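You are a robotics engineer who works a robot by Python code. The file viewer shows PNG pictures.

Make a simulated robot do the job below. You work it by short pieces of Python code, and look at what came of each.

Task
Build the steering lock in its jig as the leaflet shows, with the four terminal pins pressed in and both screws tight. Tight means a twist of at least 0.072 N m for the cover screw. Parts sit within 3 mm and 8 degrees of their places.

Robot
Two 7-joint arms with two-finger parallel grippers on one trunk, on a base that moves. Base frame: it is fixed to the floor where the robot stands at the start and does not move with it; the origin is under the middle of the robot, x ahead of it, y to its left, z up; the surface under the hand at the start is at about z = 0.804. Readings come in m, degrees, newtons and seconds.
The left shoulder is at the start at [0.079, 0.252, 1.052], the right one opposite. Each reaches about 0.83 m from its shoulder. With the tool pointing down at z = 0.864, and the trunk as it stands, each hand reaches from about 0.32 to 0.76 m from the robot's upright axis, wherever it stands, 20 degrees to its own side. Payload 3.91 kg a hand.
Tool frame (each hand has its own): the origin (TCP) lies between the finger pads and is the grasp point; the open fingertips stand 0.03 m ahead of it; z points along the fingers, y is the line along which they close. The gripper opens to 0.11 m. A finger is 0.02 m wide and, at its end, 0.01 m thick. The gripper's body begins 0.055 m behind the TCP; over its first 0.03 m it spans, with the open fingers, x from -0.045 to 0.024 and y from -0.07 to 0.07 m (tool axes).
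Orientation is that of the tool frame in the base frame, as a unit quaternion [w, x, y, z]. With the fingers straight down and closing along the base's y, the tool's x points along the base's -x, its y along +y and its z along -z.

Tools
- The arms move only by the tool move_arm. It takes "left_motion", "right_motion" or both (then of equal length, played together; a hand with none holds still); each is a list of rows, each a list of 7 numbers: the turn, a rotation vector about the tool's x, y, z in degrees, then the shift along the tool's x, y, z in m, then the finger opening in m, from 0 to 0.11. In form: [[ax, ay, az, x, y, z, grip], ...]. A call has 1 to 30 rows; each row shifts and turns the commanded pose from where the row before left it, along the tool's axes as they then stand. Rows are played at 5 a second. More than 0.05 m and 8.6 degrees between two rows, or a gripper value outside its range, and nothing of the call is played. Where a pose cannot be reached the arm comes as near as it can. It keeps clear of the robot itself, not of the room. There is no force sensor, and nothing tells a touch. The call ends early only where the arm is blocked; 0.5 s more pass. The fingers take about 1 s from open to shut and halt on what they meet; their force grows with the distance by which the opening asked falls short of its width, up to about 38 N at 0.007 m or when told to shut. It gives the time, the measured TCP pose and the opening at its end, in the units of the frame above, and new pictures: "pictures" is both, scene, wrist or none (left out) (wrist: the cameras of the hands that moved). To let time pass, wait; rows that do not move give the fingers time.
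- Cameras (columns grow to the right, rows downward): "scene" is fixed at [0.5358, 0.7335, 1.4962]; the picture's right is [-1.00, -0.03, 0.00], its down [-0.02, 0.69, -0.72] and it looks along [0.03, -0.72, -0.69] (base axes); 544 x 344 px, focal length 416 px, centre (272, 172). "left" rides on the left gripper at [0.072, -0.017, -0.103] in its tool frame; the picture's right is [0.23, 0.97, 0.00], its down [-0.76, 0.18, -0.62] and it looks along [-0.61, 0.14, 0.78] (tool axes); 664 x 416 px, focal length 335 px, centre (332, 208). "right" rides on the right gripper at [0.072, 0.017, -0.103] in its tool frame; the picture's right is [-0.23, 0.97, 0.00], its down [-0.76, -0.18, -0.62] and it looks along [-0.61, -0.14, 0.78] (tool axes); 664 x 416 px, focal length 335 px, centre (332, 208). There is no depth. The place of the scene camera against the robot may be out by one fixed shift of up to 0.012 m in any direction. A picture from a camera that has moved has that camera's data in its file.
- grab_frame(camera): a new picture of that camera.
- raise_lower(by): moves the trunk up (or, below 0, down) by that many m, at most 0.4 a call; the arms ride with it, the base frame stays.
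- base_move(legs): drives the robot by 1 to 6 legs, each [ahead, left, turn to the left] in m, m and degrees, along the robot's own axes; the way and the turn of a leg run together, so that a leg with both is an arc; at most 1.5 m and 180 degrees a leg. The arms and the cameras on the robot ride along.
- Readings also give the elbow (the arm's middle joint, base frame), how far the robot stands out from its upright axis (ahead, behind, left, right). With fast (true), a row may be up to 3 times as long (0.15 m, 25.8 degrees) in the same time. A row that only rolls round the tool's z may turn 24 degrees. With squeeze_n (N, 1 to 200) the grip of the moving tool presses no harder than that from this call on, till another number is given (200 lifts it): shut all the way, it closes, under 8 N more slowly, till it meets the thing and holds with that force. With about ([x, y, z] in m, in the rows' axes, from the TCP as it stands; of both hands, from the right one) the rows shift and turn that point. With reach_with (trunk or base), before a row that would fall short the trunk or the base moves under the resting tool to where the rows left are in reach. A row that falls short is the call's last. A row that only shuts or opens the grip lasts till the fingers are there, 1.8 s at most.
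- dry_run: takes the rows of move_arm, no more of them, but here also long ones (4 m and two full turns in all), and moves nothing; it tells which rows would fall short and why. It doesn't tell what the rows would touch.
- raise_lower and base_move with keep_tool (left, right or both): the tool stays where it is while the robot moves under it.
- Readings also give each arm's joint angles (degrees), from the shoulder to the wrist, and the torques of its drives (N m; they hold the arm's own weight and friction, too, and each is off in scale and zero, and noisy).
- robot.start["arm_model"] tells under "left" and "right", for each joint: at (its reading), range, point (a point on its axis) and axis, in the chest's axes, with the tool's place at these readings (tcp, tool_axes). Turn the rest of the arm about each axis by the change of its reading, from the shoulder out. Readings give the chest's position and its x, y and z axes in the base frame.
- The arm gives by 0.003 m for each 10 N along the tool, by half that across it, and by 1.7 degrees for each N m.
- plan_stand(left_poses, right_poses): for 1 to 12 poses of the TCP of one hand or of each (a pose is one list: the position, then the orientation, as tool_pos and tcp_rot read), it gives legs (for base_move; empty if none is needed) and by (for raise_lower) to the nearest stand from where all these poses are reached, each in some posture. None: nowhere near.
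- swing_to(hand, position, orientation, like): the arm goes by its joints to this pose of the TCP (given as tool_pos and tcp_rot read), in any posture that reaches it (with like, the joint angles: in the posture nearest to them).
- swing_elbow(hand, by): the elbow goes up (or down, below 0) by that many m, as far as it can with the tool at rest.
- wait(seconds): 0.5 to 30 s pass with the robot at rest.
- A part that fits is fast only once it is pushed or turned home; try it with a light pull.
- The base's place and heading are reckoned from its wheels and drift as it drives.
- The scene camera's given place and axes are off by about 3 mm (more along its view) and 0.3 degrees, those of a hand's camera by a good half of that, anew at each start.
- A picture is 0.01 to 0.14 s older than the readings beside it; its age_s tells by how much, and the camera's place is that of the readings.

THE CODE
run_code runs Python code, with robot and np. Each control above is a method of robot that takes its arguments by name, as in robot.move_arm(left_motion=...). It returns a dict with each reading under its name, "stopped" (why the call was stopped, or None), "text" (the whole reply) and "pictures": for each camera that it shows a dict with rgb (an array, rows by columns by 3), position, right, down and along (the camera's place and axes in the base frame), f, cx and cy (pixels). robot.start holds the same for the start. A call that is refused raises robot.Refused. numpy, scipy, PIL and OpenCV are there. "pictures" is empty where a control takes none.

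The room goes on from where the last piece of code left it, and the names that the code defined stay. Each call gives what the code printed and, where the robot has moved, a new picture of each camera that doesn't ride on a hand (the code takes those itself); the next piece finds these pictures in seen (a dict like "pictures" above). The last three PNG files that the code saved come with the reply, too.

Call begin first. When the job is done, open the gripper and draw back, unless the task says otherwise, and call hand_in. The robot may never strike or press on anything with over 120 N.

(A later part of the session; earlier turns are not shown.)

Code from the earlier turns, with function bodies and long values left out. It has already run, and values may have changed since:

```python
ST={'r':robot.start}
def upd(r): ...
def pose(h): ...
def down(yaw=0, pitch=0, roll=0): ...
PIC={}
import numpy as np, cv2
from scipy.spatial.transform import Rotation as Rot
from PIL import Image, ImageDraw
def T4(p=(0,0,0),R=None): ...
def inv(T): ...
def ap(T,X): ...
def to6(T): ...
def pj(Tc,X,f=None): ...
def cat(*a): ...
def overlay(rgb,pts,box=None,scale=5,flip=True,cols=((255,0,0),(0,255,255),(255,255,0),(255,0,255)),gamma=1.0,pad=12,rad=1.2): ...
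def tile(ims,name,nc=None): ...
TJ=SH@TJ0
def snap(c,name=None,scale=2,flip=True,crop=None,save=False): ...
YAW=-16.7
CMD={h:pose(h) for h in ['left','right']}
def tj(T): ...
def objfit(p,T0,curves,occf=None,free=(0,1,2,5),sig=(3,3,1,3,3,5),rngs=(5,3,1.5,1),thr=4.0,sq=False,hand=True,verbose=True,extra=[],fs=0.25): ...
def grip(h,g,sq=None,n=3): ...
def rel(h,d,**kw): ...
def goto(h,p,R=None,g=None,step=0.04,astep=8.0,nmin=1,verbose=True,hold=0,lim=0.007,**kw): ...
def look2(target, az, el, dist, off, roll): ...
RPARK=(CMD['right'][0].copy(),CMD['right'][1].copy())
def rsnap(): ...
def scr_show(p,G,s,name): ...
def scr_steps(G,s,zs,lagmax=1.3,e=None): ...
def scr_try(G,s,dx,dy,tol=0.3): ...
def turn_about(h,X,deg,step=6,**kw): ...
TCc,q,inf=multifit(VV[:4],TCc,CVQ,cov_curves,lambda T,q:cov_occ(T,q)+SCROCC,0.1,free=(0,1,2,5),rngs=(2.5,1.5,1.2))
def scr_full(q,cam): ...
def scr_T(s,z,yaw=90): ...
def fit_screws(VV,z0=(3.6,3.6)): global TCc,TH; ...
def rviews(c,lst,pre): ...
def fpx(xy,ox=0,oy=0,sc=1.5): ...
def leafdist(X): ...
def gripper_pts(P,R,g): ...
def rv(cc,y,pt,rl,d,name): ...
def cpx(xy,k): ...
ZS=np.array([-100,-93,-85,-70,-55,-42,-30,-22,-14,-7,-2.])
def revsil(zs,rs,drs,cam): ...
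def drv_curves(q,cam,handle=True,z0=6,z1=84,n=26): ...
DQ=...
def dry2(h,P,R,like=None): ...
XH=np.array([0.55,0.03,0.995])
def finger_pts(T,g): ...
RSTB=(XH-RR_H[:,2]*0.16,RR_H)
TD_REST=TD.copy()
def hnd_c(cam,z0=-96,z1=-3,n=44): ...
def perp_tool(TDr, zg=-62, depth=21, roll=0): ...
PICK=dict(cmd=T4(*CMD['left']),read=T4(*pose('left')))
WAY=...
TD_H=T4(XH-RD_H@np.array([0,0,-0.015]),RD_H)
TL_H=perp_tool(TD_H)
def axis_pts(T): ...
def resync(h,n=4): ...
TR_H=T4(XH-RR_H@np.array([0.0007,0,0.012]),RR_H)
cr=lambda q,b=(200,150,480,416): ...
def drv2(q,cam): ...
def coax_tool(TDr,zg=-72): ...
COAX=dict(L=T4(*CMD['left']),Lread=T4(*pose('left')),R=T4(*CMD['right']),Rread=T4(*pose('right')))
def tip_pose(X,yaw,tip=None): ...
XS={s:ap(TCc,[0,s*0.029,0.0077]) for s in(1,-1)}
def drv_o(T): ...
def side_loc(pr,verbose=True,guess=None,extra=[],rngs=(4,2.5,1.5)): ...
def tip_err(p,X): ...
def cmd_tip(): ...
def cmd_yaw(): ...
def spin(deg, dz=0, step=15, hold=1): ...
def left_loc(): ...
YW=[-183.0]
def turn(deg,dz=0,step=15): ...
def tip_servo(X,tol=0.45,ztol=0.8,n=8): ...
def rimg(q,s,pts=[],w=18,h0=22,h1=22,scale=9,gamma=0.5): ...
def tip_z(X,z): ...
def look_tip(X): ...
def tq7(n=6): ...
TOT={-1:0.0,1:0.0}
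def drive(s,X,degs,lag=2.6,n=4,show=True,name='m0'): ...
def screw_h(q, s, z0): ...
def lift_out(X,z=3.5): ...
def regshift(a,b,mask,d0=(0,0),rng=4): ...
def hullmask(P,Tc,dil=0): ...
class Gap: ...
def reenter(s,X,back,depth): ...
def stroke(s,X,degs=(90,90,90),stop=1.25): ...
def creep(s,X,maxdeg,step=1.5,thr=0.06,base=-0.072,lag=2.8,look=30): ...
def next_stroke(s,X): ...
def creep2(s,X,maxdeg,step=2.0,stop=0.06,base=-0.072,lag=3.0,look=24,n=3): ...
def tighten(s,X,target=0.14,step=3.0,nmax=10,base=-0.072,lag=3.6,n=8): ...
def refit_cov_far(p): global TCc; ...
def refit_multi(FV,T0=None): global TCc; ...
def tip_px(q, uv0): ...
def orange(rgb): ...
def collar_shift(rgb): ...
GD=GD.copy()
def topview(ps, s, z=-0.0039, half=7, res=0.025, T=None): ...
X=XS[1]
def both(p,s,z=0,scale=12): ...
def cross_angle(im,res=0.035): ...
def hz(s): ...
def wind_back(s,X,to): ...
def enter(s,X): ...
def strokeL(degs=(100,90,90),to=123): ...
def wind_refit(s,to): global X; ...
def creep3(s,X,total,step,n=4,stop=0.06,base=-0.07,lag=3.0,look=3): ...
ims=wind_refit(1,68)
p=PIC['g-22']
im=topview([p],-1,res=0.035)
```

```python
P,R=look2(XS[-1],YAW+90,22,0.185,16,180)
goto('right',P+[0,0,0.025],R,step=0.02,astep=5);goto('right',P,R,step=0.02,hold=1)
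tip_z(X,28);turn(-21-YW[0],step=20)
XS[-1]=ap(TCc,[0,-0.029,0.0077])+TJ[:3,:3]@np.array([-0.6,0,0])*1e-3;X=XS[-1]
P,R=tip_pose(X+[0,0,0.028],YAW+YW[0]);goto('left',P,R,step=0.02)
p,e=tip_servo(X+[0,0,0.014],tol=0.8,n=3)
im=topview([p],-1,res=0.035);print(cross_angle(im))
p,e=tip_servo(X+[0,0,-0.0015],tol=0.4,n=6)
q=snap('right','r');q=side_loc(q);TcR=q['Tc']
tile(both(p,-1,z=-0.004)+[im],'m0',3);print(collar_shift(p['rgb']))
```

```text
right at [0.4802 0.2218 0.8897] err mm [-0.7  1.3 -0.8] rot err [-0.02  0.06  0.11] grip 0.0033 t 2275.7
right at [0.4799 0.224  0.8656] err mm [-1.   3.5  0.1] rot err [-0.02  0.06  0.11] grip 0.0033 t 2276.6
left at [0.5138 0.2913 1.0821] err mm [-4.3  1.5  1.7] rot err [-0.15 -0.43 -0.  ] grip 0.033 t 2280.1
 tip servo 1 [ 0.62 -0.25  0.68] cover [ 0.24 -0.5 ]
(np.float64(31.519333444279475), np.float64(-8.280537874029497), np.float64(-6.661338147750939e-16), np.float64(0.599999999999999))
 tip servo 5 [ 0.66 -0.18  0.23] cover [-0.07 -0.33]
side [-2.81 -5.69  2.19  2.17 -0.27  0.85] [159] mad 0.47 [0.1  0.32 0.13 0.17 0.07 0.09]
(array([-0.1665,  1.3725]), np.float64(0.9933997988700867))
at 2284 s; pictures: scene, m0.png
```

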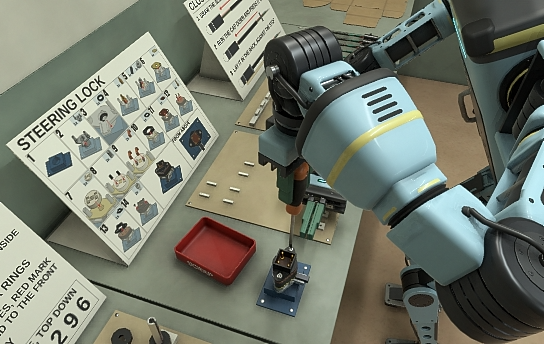

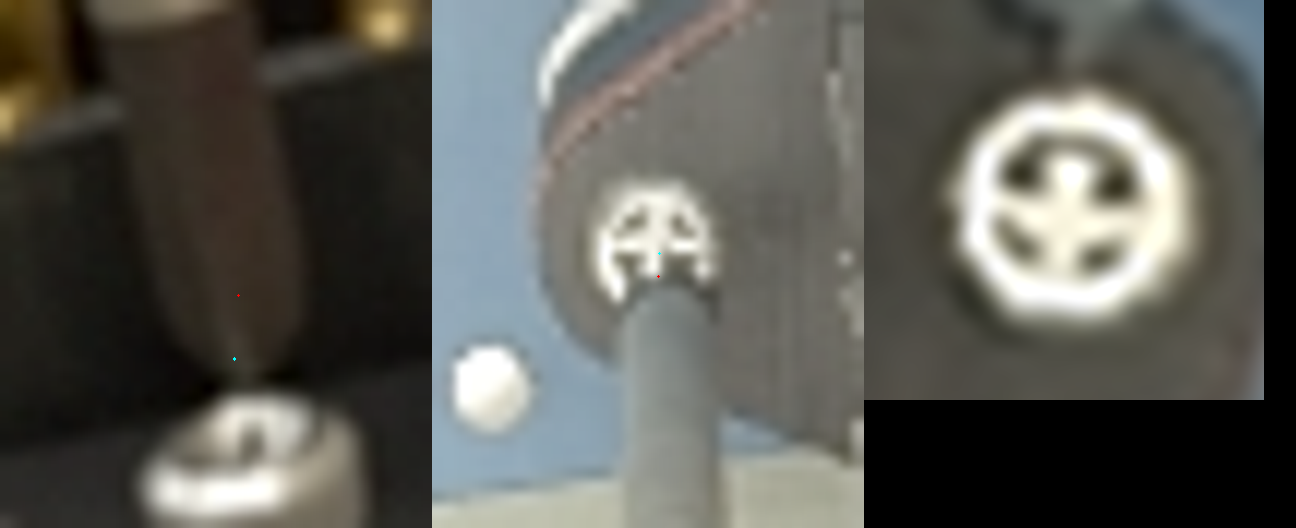

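```python
TIPD=np.array([-1.0,0.5,173.8])*1e-3
p,e=tip_servo(X+[0,0,-0.0015],tol=0.45,n=5);ims=both(p,-1,z=-0.004,scale=9)
tip_z(X,-6.0);tip_z(X,-9.8);p,e=look_tip(X);print(np.round(e,2),np.round(p['dcov'],2),collar_shift(p['rgb']))
ims.append(rimg(rsnap(),-1,scale=9,h0=14,h1=30));tile(ims,'m0',3)
if e[2]<-6.4:
    TOT[-1]=1888.0
    for d in (5,3,3,2,2,2):
        r=spin(-d,0,9,hold=0);YW[0]-=d;TOT[-1]+=d
        t0=-0.07-r['left_joint torques'][6];m=-0.07-tq7(6);print(YW[0],'first %.2f mean %.3f'%(t0,m))
        if m>0.1:break
```

```text
tip servo 3 [ 0.37  0.26 -0.69] cover [-0.32 -0.26]
[ 0.39 -2.11 -6.94] [-0.29  0.17] (array([-0.1285,  1.3469]), np.float64(0.9935911297798157))
-26.0 first 0.06 mean 0.025
-29.0 first -0.06 mean -0.005
-32.0 first 0.22 mean 0.143
at 2297 s; pictures: scene, m0.png
```

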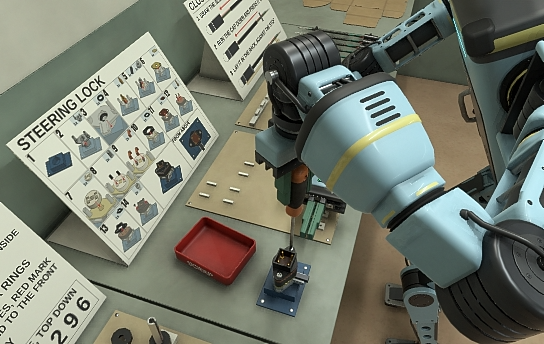

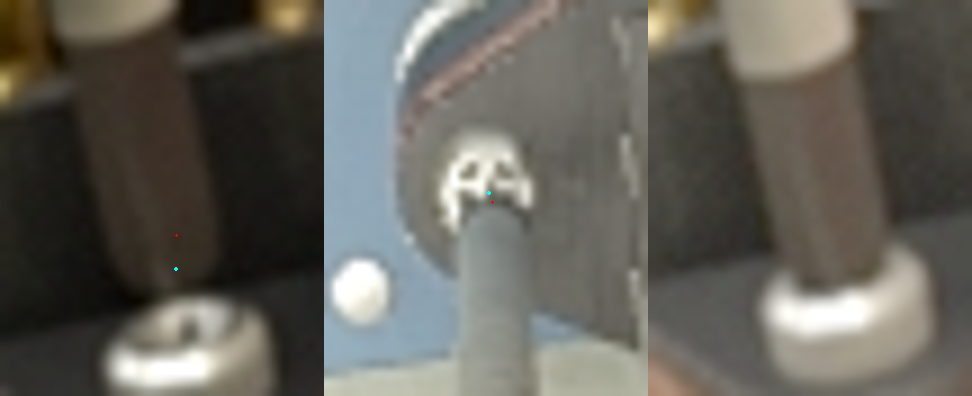

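```python
turn(9);tip_z(X,-4);tip_z(X,35)
p=left_loc();print(np.round(p['dcov'],2),cross_angle(topview([p],-1,res=0.035)))
q=snap('right','r')
Image.fromarray(q['rgb']).crop((270,0,470,230)).resize((1000,1150),Image.LANCZOS).save('m0.png')
u,v=pj(p['Tc'],TCc[:3,3]);Image.fromarray(p['rgb']).crop((u-80,max(0,v-60),u+80,v+70)).resize((1120,int(7*(v+70-max(0,v-60)))),Image.LANCZOS).save('m1.png')
print('COAX',COAX);print('TR_H',TR_H);print('TD_H',TD_H);print('TL_H',TL_H);print('WAY',WAY);print('PICK',PICK);print('TD_REST',TD_REST);print(RPARK,RSTB)
```

```text
[-0.04 -0.65] (np.float64(30.735393776856327), np.float64(-9.157946174130144), np.float64(-6.661338147750939e-16), np.float64(0.599999999999999))
COAX {'L': array([[-0.1736,  0.9848,  0.    ,  0.5515],
       [ 0.9848,  0.1736,  0.    ,  0.0275],
       [ 0.    ,  0.    , -1.    ,  1.052 ],
       [ 0.    ,  0.    ,  0.    ,  1.    ]]), 'Lread': array([[-0.1788,  0.9839,  0.0061,  0.5522],
       [ 0.9839,  0.1788, -0.0051,  0.0288],
       [-0.0061,  0.0051, -1.    ,  1.0522],
       [ 0.    ,  0.    ,  0.    ,  1.    ]]), 'R': array([[-0.    ,  0.9848, -0.1736,  0.5521],
       [ 0.    ,  0.1736,  0.9848,  0.0182],
       [ 1.    ,  0.    , -0.    ,  0.9943],
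       [ 0.    ,  0.    ,  0.    ,  1.    ]]), 'Rread': array([[ 0.0026,  0.985 , -0.1723,  0.5536],
       [ 0.0052,  0.1723,  0.985 ,  0.0196],
       [ 1.    , -0.0034, -0.0047,  0.9945],
       [ 0.    ,  0.    ,  0.    ,  1.    ]])}
TR_H [[-0.      0.9848 -0.1736  0.5521]
 [ 0.      0.1736  0.9848  0.0182]
 [ 1.      0.     -0.      0.9943]
 [ 0.      0.      0.      1.    ]]
TD_H [[-0.1736  0.9848 -0.      0.55  ]
 [ 0.9848  0.1736  0.      0.03  ]
 [ 0.      0.     -1.      0.98  ]
 [ 0.      0.      0.      1.    ]]
TL_H [[-0.      0.9848  0.1736  0.5466]
 [ 0.      0.1736 -0.9848  0.0507]
 [-1.      0.     -0.      1.0427]
 [ 0.      0.      0.      1.    ]]
WAY [([0.74, 0.285, 0.93], array([[-0.2977, -0.9477,  0.1152],
       [-0.9532,  0.3017,  0.0183],
       [-0.052 , -0.1043, -0.9932]])), ([0.65, 0.22, 1.02], array([[-0.5  , -0.866,  0.   ],
       [-0.866,  0.5  ,  0.   ],
       [ 0.   ,  0.   , -1.   ]])), ([0.59, 0.16, 1.06], array([[-0.9698, -0.1736,  0.171 ],
       [-0.171 ,  0.9848,  0.0302],
       [-0.1736,  0.    , -0.9848]])), ([0.56, 0.12, 1.07], array([[-0.6275,  0.5736,  0.5265],
       [ 0.4394,  0.8192, -0.3687],
       [-0.6428,  0.    , -0.766 ]])), ([0.55, 0.06, 1.065], array([[-0.1445,  0.9063,  0.3971],
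       [ 0.31  ,  0.4226, -0.8517],
       [-0.9397,  0.    , -0.342 ]]))]
PICK {'cmd': array([[-0.2977, -0.9477,  0.1152,  0.7853],
       [-0.9532,  0.3017,  0.0183,  0.3043],
       [-0.052 , -0.1043, -0.9932,  0.8348],
       [ 0.    ,  0.    ,  0.    ,  1.    ]]), 'read': array([[-0.2956, -0.9475,  0.1215,  0.7883],
       [-0.9542,  0.299 ,  0.01  ,  0.303 ],
       [-0.0458, -0.113 , -0.9925,  0.8361],
       [ 0.    ,  0.    ,  0.    ,  1.    ]])}
TD_REST [[-0.0155 -0.9543 -0.2986  0.7714]
 [-0.0497  0.299  -0.953   0.2442]
 [ 0.9986  0.0001 -0.052   0.8122]
 [ 0.      0.      0.      1.    ]]
(array([ 0.4317, -0.1913,  1.1234]), array([[-0.9902,  0.1396,  0.0001],
       [ 0.1396,  0.9902,  0.002 ],
       [ 0.0001,  0.002 , -1.    ]])) (array([ 0.5778, -0.1276,  0.995 ]), array([[-0.    ,  0.9848, -0.1736],
       [ 0.    ,  0.1736,  0.9848],
       [ 1.    ,  0.    , -0.    ]]))
at 2301 s; pictures: scene, m0.png, m1.png
```

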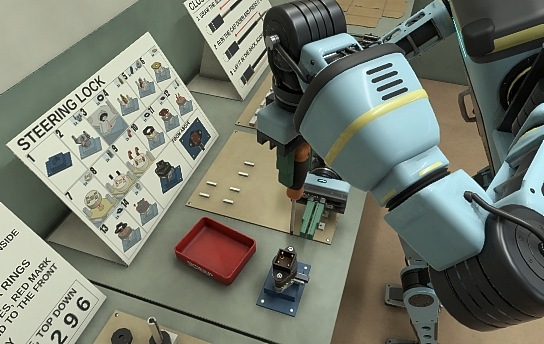

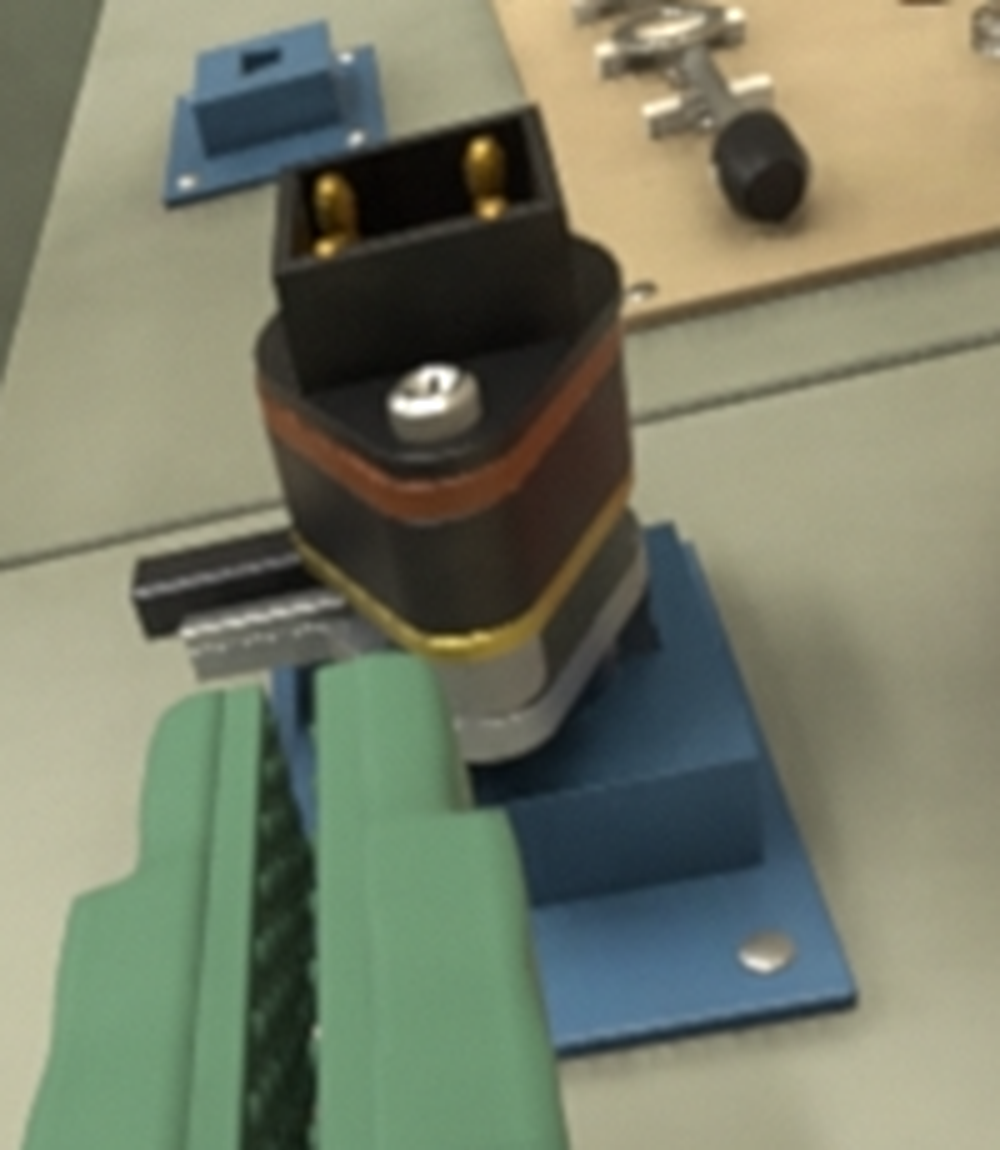

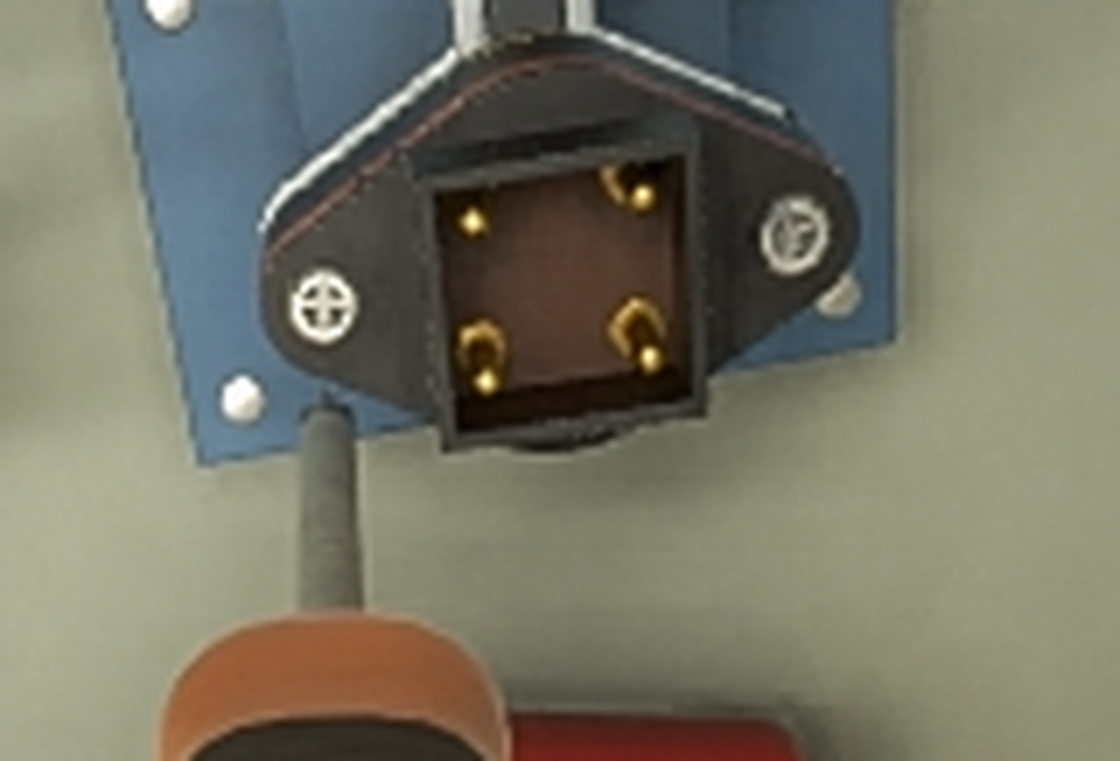

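```python
P,R=CMD['right']
goto('right',P-R[:,2]*0.05+[0,0,0.03],R,step=0.02,lim=0.01)
goto('right',[0.50,0.05,0.99],RSTB[1],step=0.03,astep=5,lim=0.01)
goto('right',RSTB[0]+[0,-0.01,0],RSTB[1],step=0.03,lim=0.01)
rel('left',(0,0,20),lim=0.01)
L=COAX['L'];print(dry2('left',L[:3,3]+[0,0,0.06],L[:3,:3]))
goto('left',L[:3,3]+[0,0,0.06],L[:3,:3],step=0.03,astep=5,lim=0.01)
print(ST['r']['chest position'],ST['r']['left_joint angles'],ST['r']['right_joint angles'])
```

```text
right at [0.4658 0.1745 0.9015] err mm [-0.8  1.7  0.8] rot err [-0.02  0.06  0.11] grip 0.0033 t 2302.2
right at [0.5029 0.0514 0.9891] err mm [ 2.9  1.4 -0.9] rot err [-0.25  0.21  0.1 ] grip 0.0033 t 2303.9
right at [ 0.5787 -0.1368  0.9956] err mm [0.9 0.8 0.6] rot err [-0.37  0.31  0.1 ] grip 0.0033 t 2305.8
left at [0.5135 0.2902 1.1084] err mm [-3.4  0.2  1. ] rot err [-0.18  0.08 -0.24] grip 0.033 t 2306.7
OK
left at [0.5498 0.0268 1.1122] err mm [-1.7 -0.7  0.2] rot err [ 0.    0.   -0.34] grip 0.033 t 2309.0
[0.0851, -0.0129, 1.1458] [132.3, 25.9, -82.7, 91.7, 104.7, -103.3, -3.9] [113.0, 29.0, -110.5, 68.1, 13.3, 70.8, -112.9]
at 2309 s; pictures: scene
```

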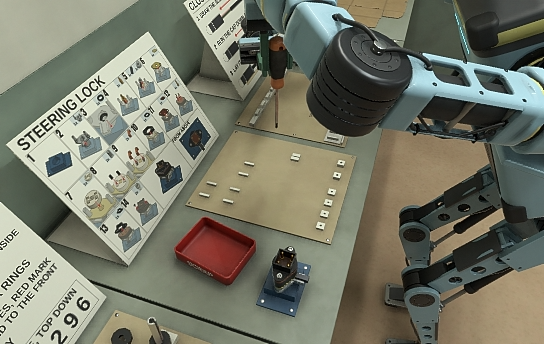

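```python
r=upd(robot.raise_lower(by=-0.08,keep_tool='both'));print(r['stopped'],r['chest position'],r['left_joint angles'],r['right_joint angles'])
for h in ('left','right'):
    print(h,np.round((pose(h)[0]-CMD[h][0])*1e3,1),np.round(np.degrees(Rot.from_matrix(pose(h)[1]@CMD[h][1].T).as_rotvec()),2))
    CMD[h]=pose(h)
goto('left',L[:3,3]+[0,0,0.0],L[:3,:3],step=0.02,lim=0.01,hold=1)
resync('left')
grip('right',0.048,sq=200)
goto('right',TR_H[:3,3]-TR_H[:3,2]*0.10,TR_H[:3,:3],step=0.02,lim=0.01,hold=1)
resync('right')
q=snap('right','r');Image.fromarray(q['rgb']).resize((1328,832),Image.LANCZOS).save('m0.png')
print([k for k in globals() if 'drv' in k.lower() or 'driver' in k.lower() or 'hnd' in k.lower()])
```

```text
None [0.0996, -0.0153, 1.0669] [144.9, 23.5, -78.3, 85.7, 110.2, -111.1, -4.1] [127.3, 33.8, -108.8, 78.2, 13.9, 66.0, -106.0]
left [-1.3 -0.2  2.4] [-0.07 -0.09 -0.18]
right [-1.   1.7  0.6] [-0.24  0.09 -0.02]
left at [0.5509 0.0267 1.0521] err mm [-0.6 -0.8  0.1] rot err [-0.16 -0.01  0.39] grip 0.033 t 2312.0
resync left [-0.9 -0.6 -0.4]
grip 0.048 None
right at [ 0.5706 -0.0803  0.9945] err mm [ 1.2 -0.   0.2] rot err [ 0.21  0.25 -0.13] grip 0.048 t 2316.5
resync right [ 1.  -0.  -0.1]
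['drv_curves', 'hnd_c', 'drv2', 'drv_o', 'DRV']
at 2319 s; pictures: scene, m0.png
```

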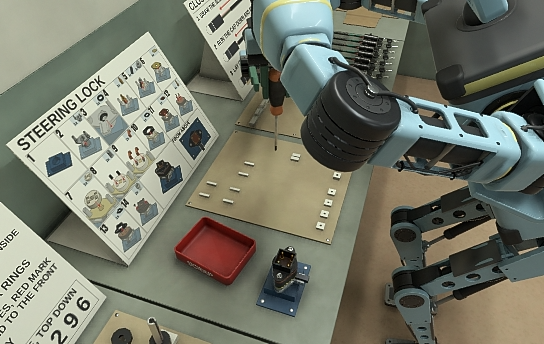

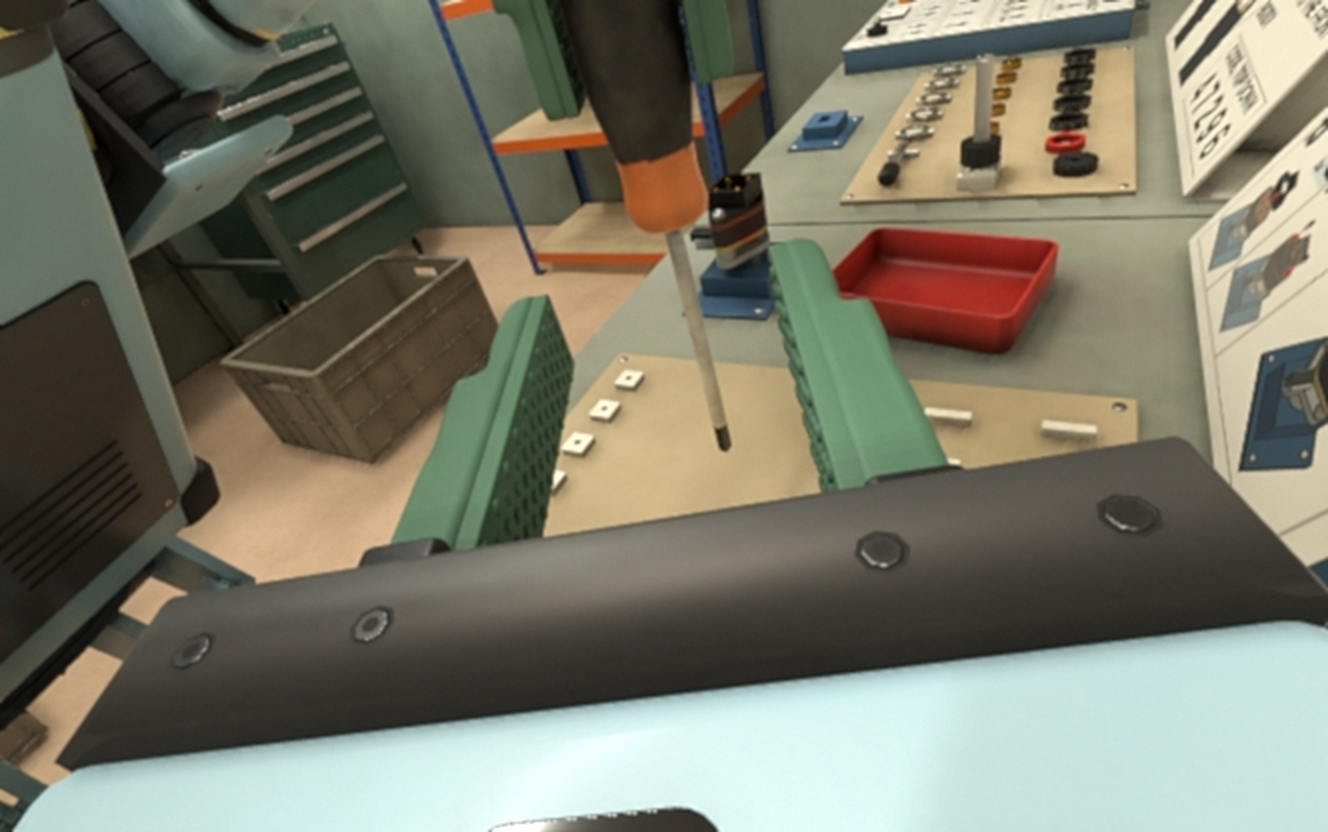

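```python
print(ZS,DQ)
TDn=T4(*CMD['left'])@GD
def fit_drv(q,T0,free=(0,1,2,3,4),**kw):
    T,inf=objfit(q,T0,lambda cam:drv2(cam),None,free=free,sig=(3,3,3,1.5,1.5,5),rngs=(6,3,1.5,1),**kw);return T,inf
```

```text
[-100.  -93.  -85.  -70.  -55.  -42.  -30.  -22.  -14.   -7.   -2.] [ 3.1    11.1535 15.8767 16.5623 16.518  16.2843 15.9038 13.8836 12.6169 12.6917 13.4612 12.2399]
at 2319 s; pictures: none, as the robot has not moved
```

```python
def dcur(cam,z0=-50,z1=-3):
    z=np.linspace(6,84,26);return cat(revsil(z,z*0+DQ[0],z*0,cam),hnd_c(cam,z0,z1,24))
def fit_drv(q,T0,z0=-50,z1=-3,free=(0,1,2,3,4),extra=[],name='m0',sig=(3,3,3,1.0,1.0,5)):
    T,inf=objfit(q,T0,lambda cam:dcur(cam,z0,z1),None,free=free,sig=sig,rngs=(7,4,2,1),extra=extra)
    tip=pj(q['Tc'],ap(T,np.array([[0,0,0.1018],[0,0,0]])))
    a=np.vstack([inf['uv'],tip]);x0,y0=np.maximum(a.min(0)-25,0);x1,y1=np.minimum(a.max(0)+25,[664,416])
    im=overlay(q['rgb'],[inf['uv'],tip],box=(x0,y0,x1,y1),scale=4,flip=False)
    return T,im
TDn=T4(*CMD['left'])@GD
T,im=fit_drv(q,TDn);tile([im],'m0',1)
print('driver in left tool',np.round(to6(inv(T4(*CMD['left']))@T),2));print('driver vs TD_H',np.round(to6(inv(TD_H)@T),2))
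print('neck in right grasp',np.round(ap(inv(TR_H)@T,[0,0,-0.015])*1e3,1))
```

```text
objfit [ 6.81  0.44 -0.31 -0.78  0.24] sd [0.91 0.08 0.5  0.08 0.86] n [96] mad 0.33
driver in left tool [ 6.34 -0.09 71.77 -0.28 -0.45  0.  ]
driver vs TD_H [ 3.22  0.02  0.2  -0.28 -0.45  0.  ]
neck in right grasp [ 0.5 -0.1 15.3]
at 2319 s; pictures: m0.png
```

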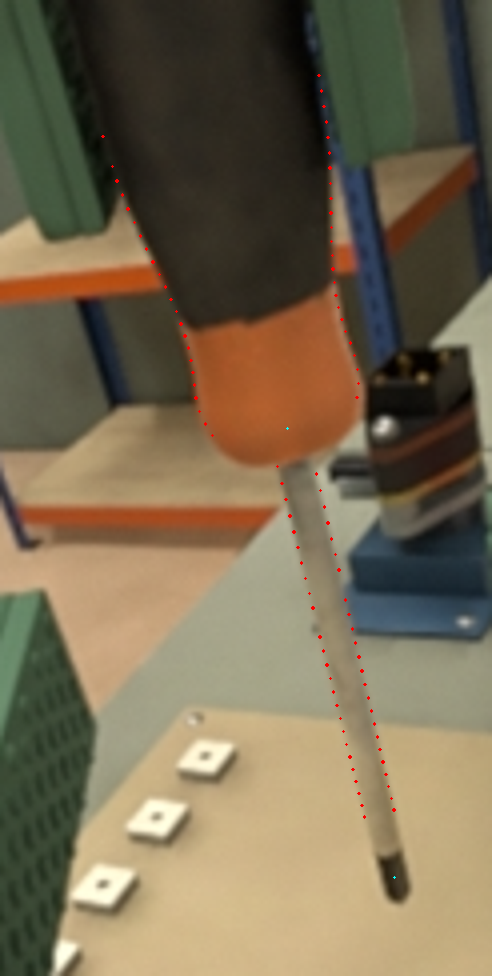

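```python
goto('right',TR_H[:3,3]-TR_H[:3,2]*0.04-[0.001,0,0],TR_H[:3,:3],step=0.015,hold=1)
goto('right',TR_H[:3,3]-[0.001,0,0],TR_H[:3,:3],step=0.01,hold=1)
q=snap('right','r');Image.fromarray(q['rgb']).resize((1328,832),Image.LANCZOS).save('m0.png')
print(pose('right')[0],COAX['Rread'][:3,3],pose('left')[0],COAX['Lread'][:3,3])
p=snap('left','a');Image.fromarray(p['rgb']).resize((1328,832),Image.LANCZOS).save('m1.png')
```

```text
right at [ 0.5574 -0.0216  0.9924] err mm [-0.6 -0.4 -1.9] rot err [ 0.32  0.26 -0.02] grip 0.048 t 2320.2
right at [0.5509 0.0193 0.9945] err mm [-0.2  1.1  0.2] rot err [ 0.16  0.19 -0.08] grip 0.048 t 2321.4
[0.5509 0.0193 0.9945] [0.5536 0.0196 0.9945] [0.551  0.0283 1.052 ] [0.5522 0.0288 1.0522]
at 2321 s; pictures: scene, m0.png, m1.png
```

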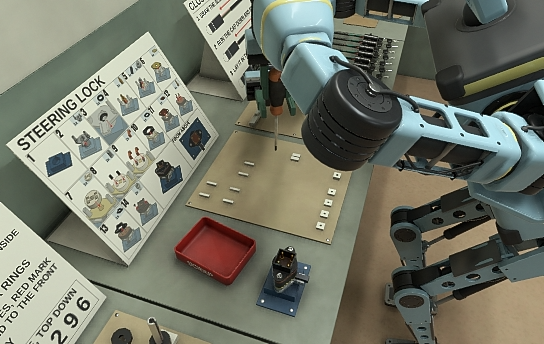

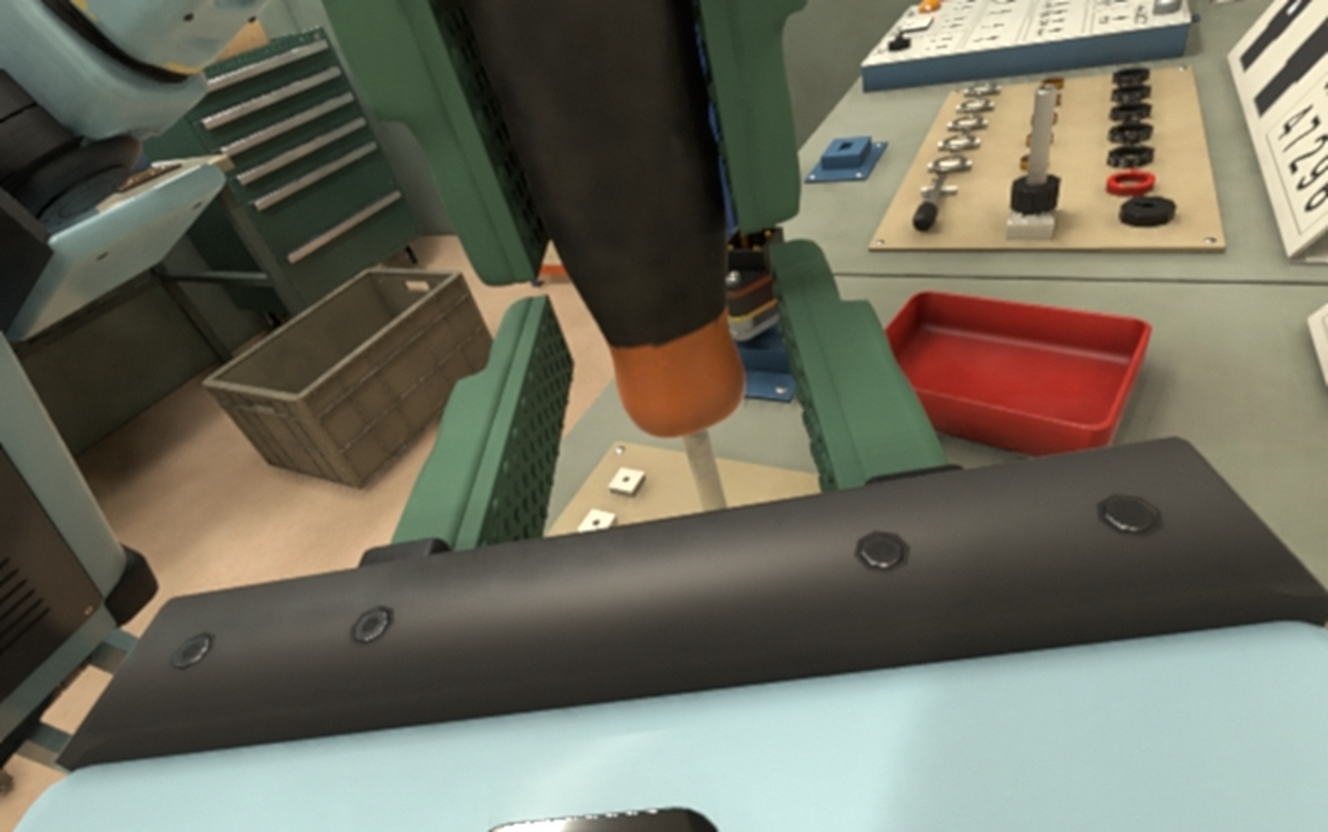

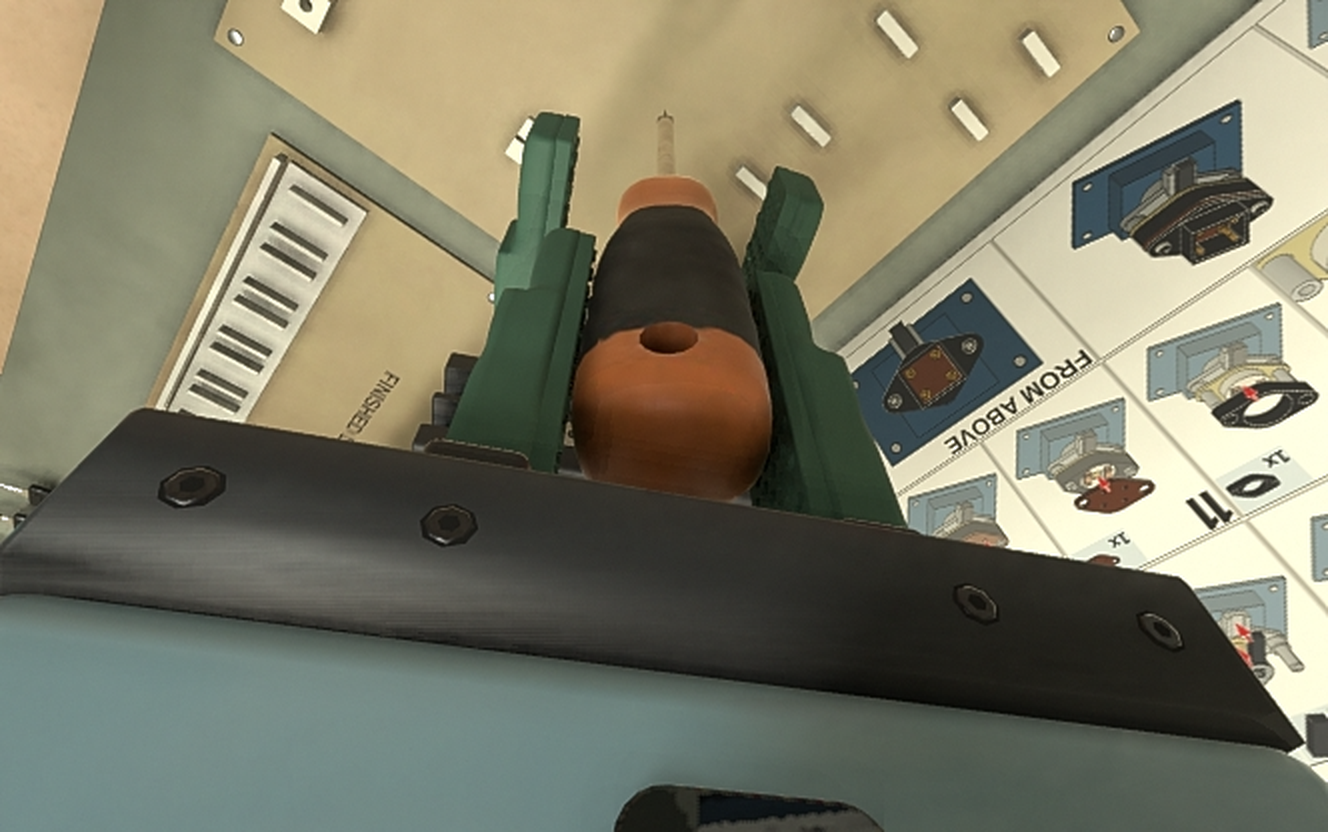

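```python
rel('right',(1,0,0),hold=1)
grip('right',0.03,n=3);r=grip('right',0.0,n=4)
assert 0.024<r['right_grip_width']<0.030
print(pose('right')[0],pose('left')[0])
grip('left',0.05,n=5)
q=snap('right','r');Image.fromarray(q['rgb']).resize((1328,832),Image.LANCZOS).save('m0.png')
print(ST['r']['right_grip_width'])
```

```text
right at [0.5533 0.0192 0.9945] err mm [1.2 1.  0.2] rot err [ 0.22  0.13 -0.02] grip 0.048 t 2322.0
grip 0.03 None
grip 0.0266 None
[0.5514 0.0196 0.9943] [0.5506 0.028  1.052 ]
grip 0.0502 None
0.0266
at 2326 s; pictures: scene, m0.png
```

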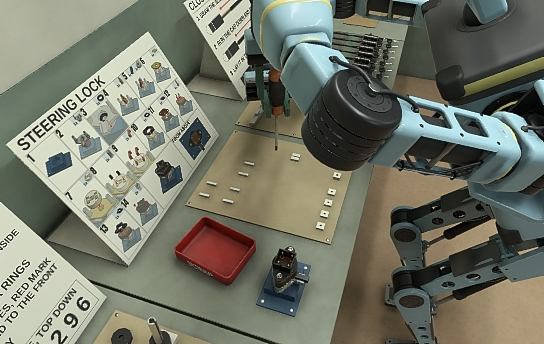

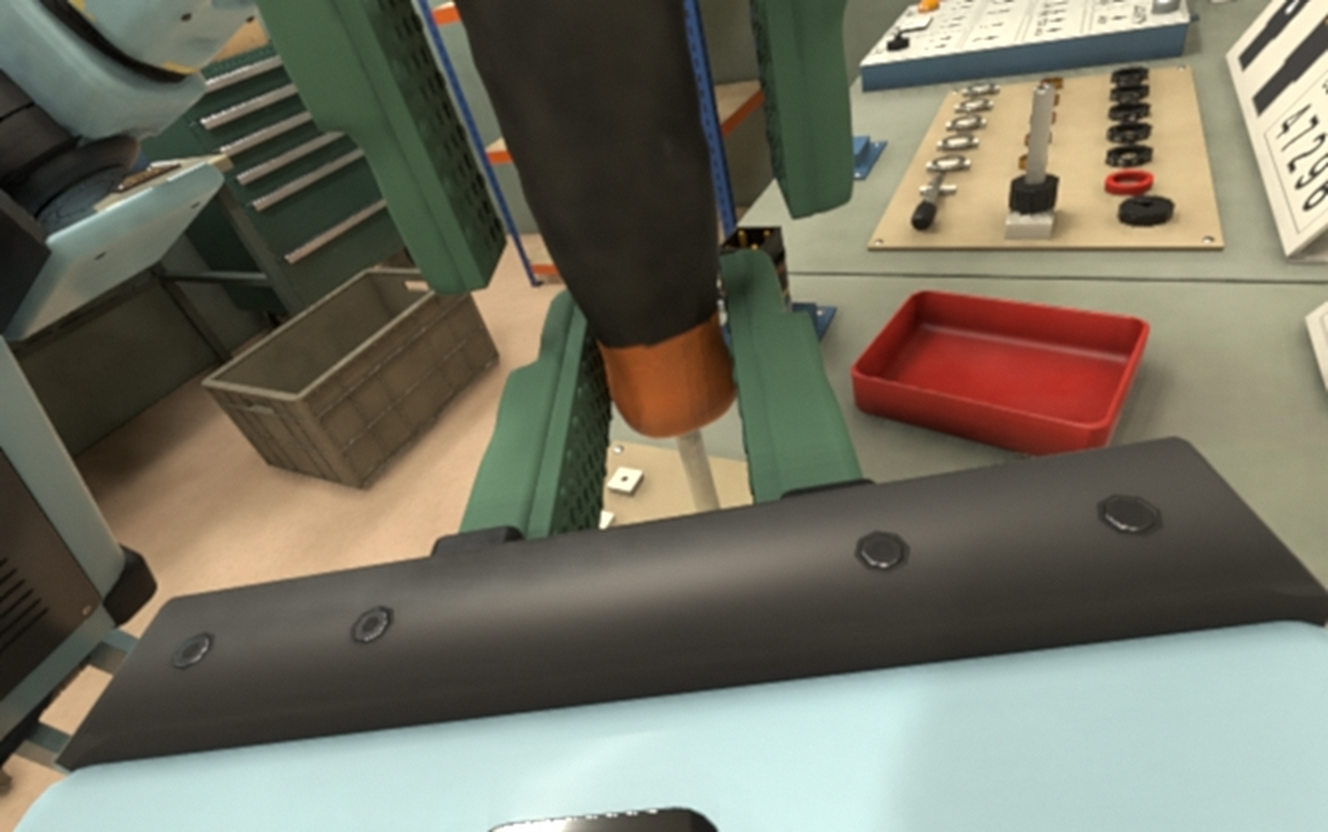

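```python
print(np.abs(down(-80,90)-TL_H[:3,:3]).max(),np.abs(down(-80,0)-COAX['L'][:3,:3]).max())
bk=-TL_H[:3,2];XHa=np.array(XH,float)
goto('left',[CMD['left'][0][0],CMD['left'][0][1],XHa[2]+0.145],step=0.02,lim=0.01)
for pit,upz,b in ((30,0.145,0.045),(60,0.115,0.085)):
    P=XHa+[0,0,upz]+bk*b;print(dry2('left',P,down(-80,pit)));goto('left',P,down(-80,pit),step=0.02,astep=5,lim=0.01)
P=TL_H[:3,3]+bk*0.085;print(dry2('left',P,TL_H[:3,:3]));goto('left',P,TL_H[:3,:3],step=0.02,astep=5,lim=0.01,hold=1)
print(ST['r']['left_elbow'],ST['r']['left_joint angles'])
p=snap('left','a');Image.fromarray(p['rgb']).rotate(180).resize((1328,832),Image.LANCZOS).save('m1.png')
```

```text
0.0 0.0
left at [0.5491 0.027  1.1392] err mm [-1.6  0.  -0.8] rot err [-0.1   0.24  0.14] grip 0.0502 t 2327.1
OK
left at [0.5406 0.0757 1.1401] err mm [-1.6  1.4  0.1] rot err [ 0.16 -0.35  0.26] grip 0.0502 t 2328.6
OK
left at [0.5358 0.1142 1.1101] err mm [0.6 0.5 0.1] rot err [ 0.14 -0.07  0.07] grip 0.0502 t 2330.2
OK
left at [0.532  0.136  1.0435] err mm [0.2 1.6 0.8] rot err [-0.04 -0.18  0.04] grip 0.0502 t 2332.0
[0.2774, 0.5366, 1.0113] [83.0, 77.9, -48.5, 123.1, 164.4, -30.5, -78.0]
at 2332 s; pictures: scene, m1.png
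```

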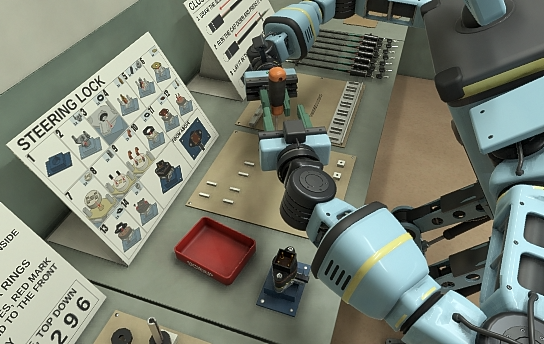

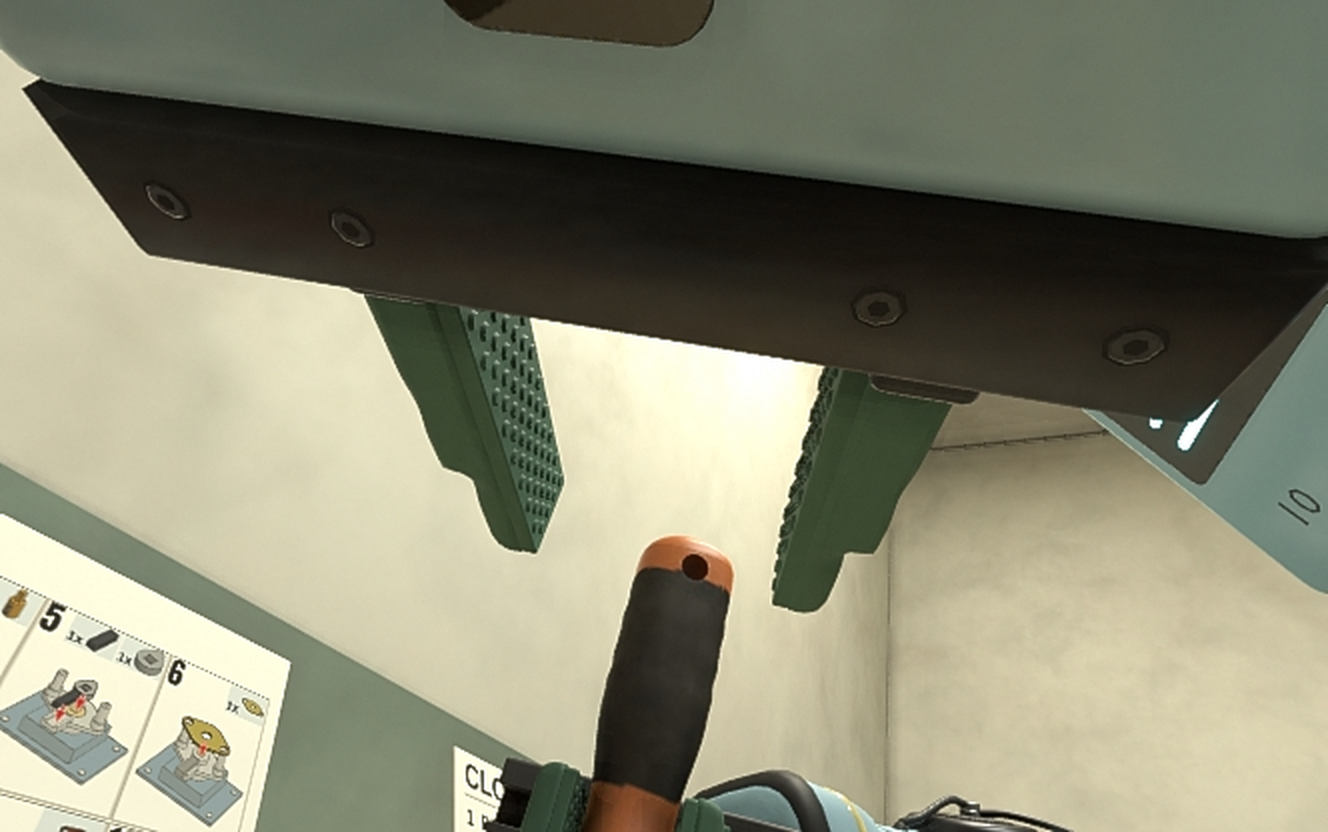

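```python
print('in hand at pick',np.round(to6(inv(PICK['cmd'])@TD_REST),1), np.round(ap(inv(PICK['cmd'])@TD_REST,[0,0,-0.062])*1e3,1))
resync('left')
def fit_h(p,T0,z0=-97,z1=-28):
    T,inf=objfit(p,T0,lambda cam:hnd_c(cam,z0,z1,40),None,free=(0,1,2,3,4),sig=(2,3,3,1.0,1.0,5),rngs=(7,4,2,1))
    a=inf['uv'];x0,y0=np.maximum(a.min(0)-25,0);x1,y1=np.minimum(a.max(0)+25,[664,416])
    print('z=-62 point in tool',np.round(ap(inv(p['Tt'])@T,[0,0,-0.062])*1e3,1),'axis',np.round((inv(p['Tt'])@T)[:3,2],3))
    return T,overlay(p['rgb'],[a],box=(x0,y0,x1,y1),scale=4,flip=True)
p=snap('left','a');T1,im1=fit_h(p,TD_H)
goto('left',TL_H[:3,3]+bk*0.045,TL_H[:3,:3],step=0.015,hold=1);resync('left',2)
p=snap('left','a');T2,im2=fit_h(p,T1)
tile([im1,im2],'m0',2)
```

```text
in hand at pick [62.6 -2.6 19.7 -4.8 89.9 -4.7] [ 0.6 -2.6 19.7]
resync left [-0.1  0.2 -0.3]
objfit [-3.01 -1.   -3.9   0.56  0.35] sd [1.01 0.13 0.27 0.12 0.79] n [80] mad 0.28
z=-62 point in tool [ -3.5  -0.5 109.6] axis [ 1.    -0.01  -0.006]
left at [0.5386 0.0957 1.0438] err mm [-0.1  0.7  1.1] rot err [-0.04 -0.18  0.04] grip 0.0502 t 2335.2
resync left [0.1 0.1 1.7]
objfit [ 0.05 -0.16 -0.15 -0.07 -0.52] sd [0.93 0.12 0.25 0.11 0.73] n [80] mad 0.32
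z=-62 point in tool [-1.7 -0.9 68.9] axis [ 1.    -0.009  0.003]
at 2336 s; pictures: scene, m0.png
```

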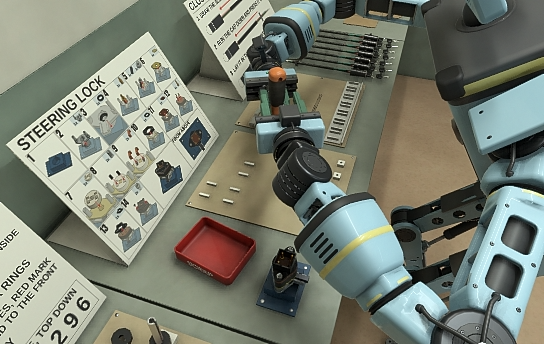

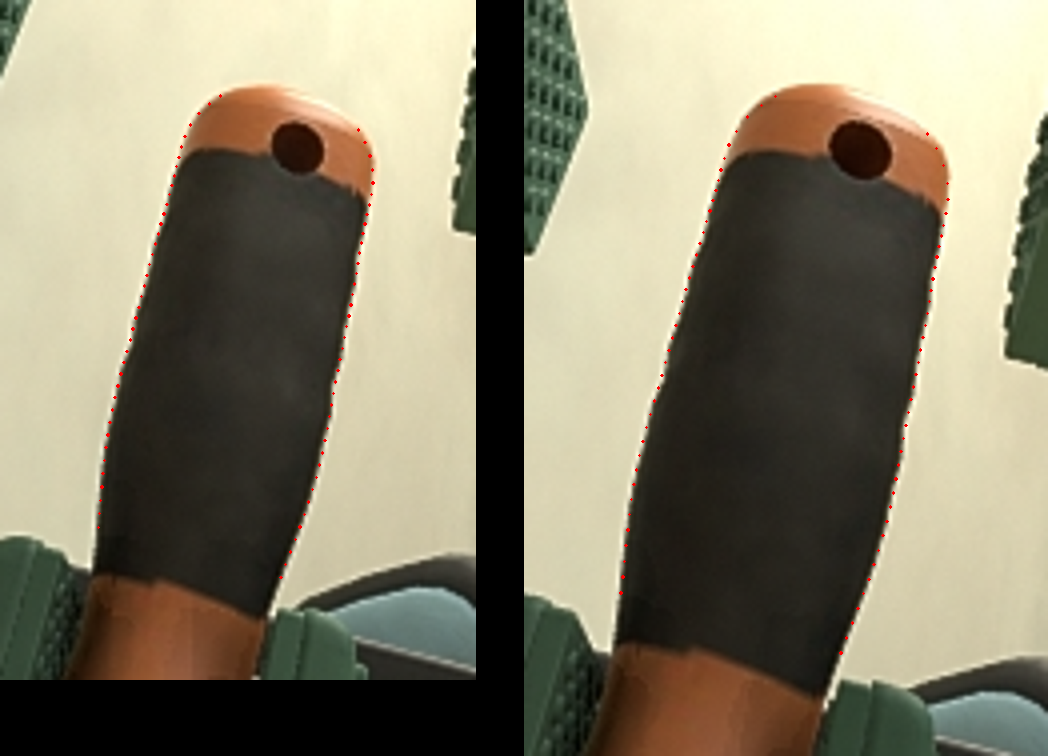

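```python
Rl=TL_H[:3,:3];c=ap(T2,[0,0,-0.062]);Pg=c-Rl@np.array([0.0,0,0.021])
print(np.round((Pg-TL_H[:3,3])*1e3,1))
goto('left',Pg,Rl,step=0.012,hold=1)
p=snap('left','a');T3,im=fit_h(p,T2,z0=-60,z1=-26)
e=ap(inv(p['Tt'])@T3,[0,0,-0.062])*1e3
Image.fromarray(p['rgb']).rotate(180).resize((1328,832),Image.LANCZOS).save('m1.png')
if abs(e[1])<2:
    grip('left',0.036,n=3);r=grip('left',0.0,n=4);print(pose('left')[0],pose('right')[0])
```

```text
[-0.3 -2.9  3.4]
left at [0.5473 0.0462 1.0451] err mm [ 1.1 -1.6 -1. ] rot err [-0.05 -0.06 -0.08] grip 0.0502 t 2337.6
objfit [-0.37  0.32  1.01 -0.22 -0.02] sd [0.81 0.14 0.17 0.16 0.86] n [80] mad 0.18
z=-62 point in tool [ 1.   0.1 21.3] axis [ 1.    -0.005  0.003]
grip 0.0363 None
grip 0.0326 None
[0.5473 0.0465 1.045 ] [0.5514 0.0195 0.994 ]
at 2340 s; pictures: scene, m1.png
```

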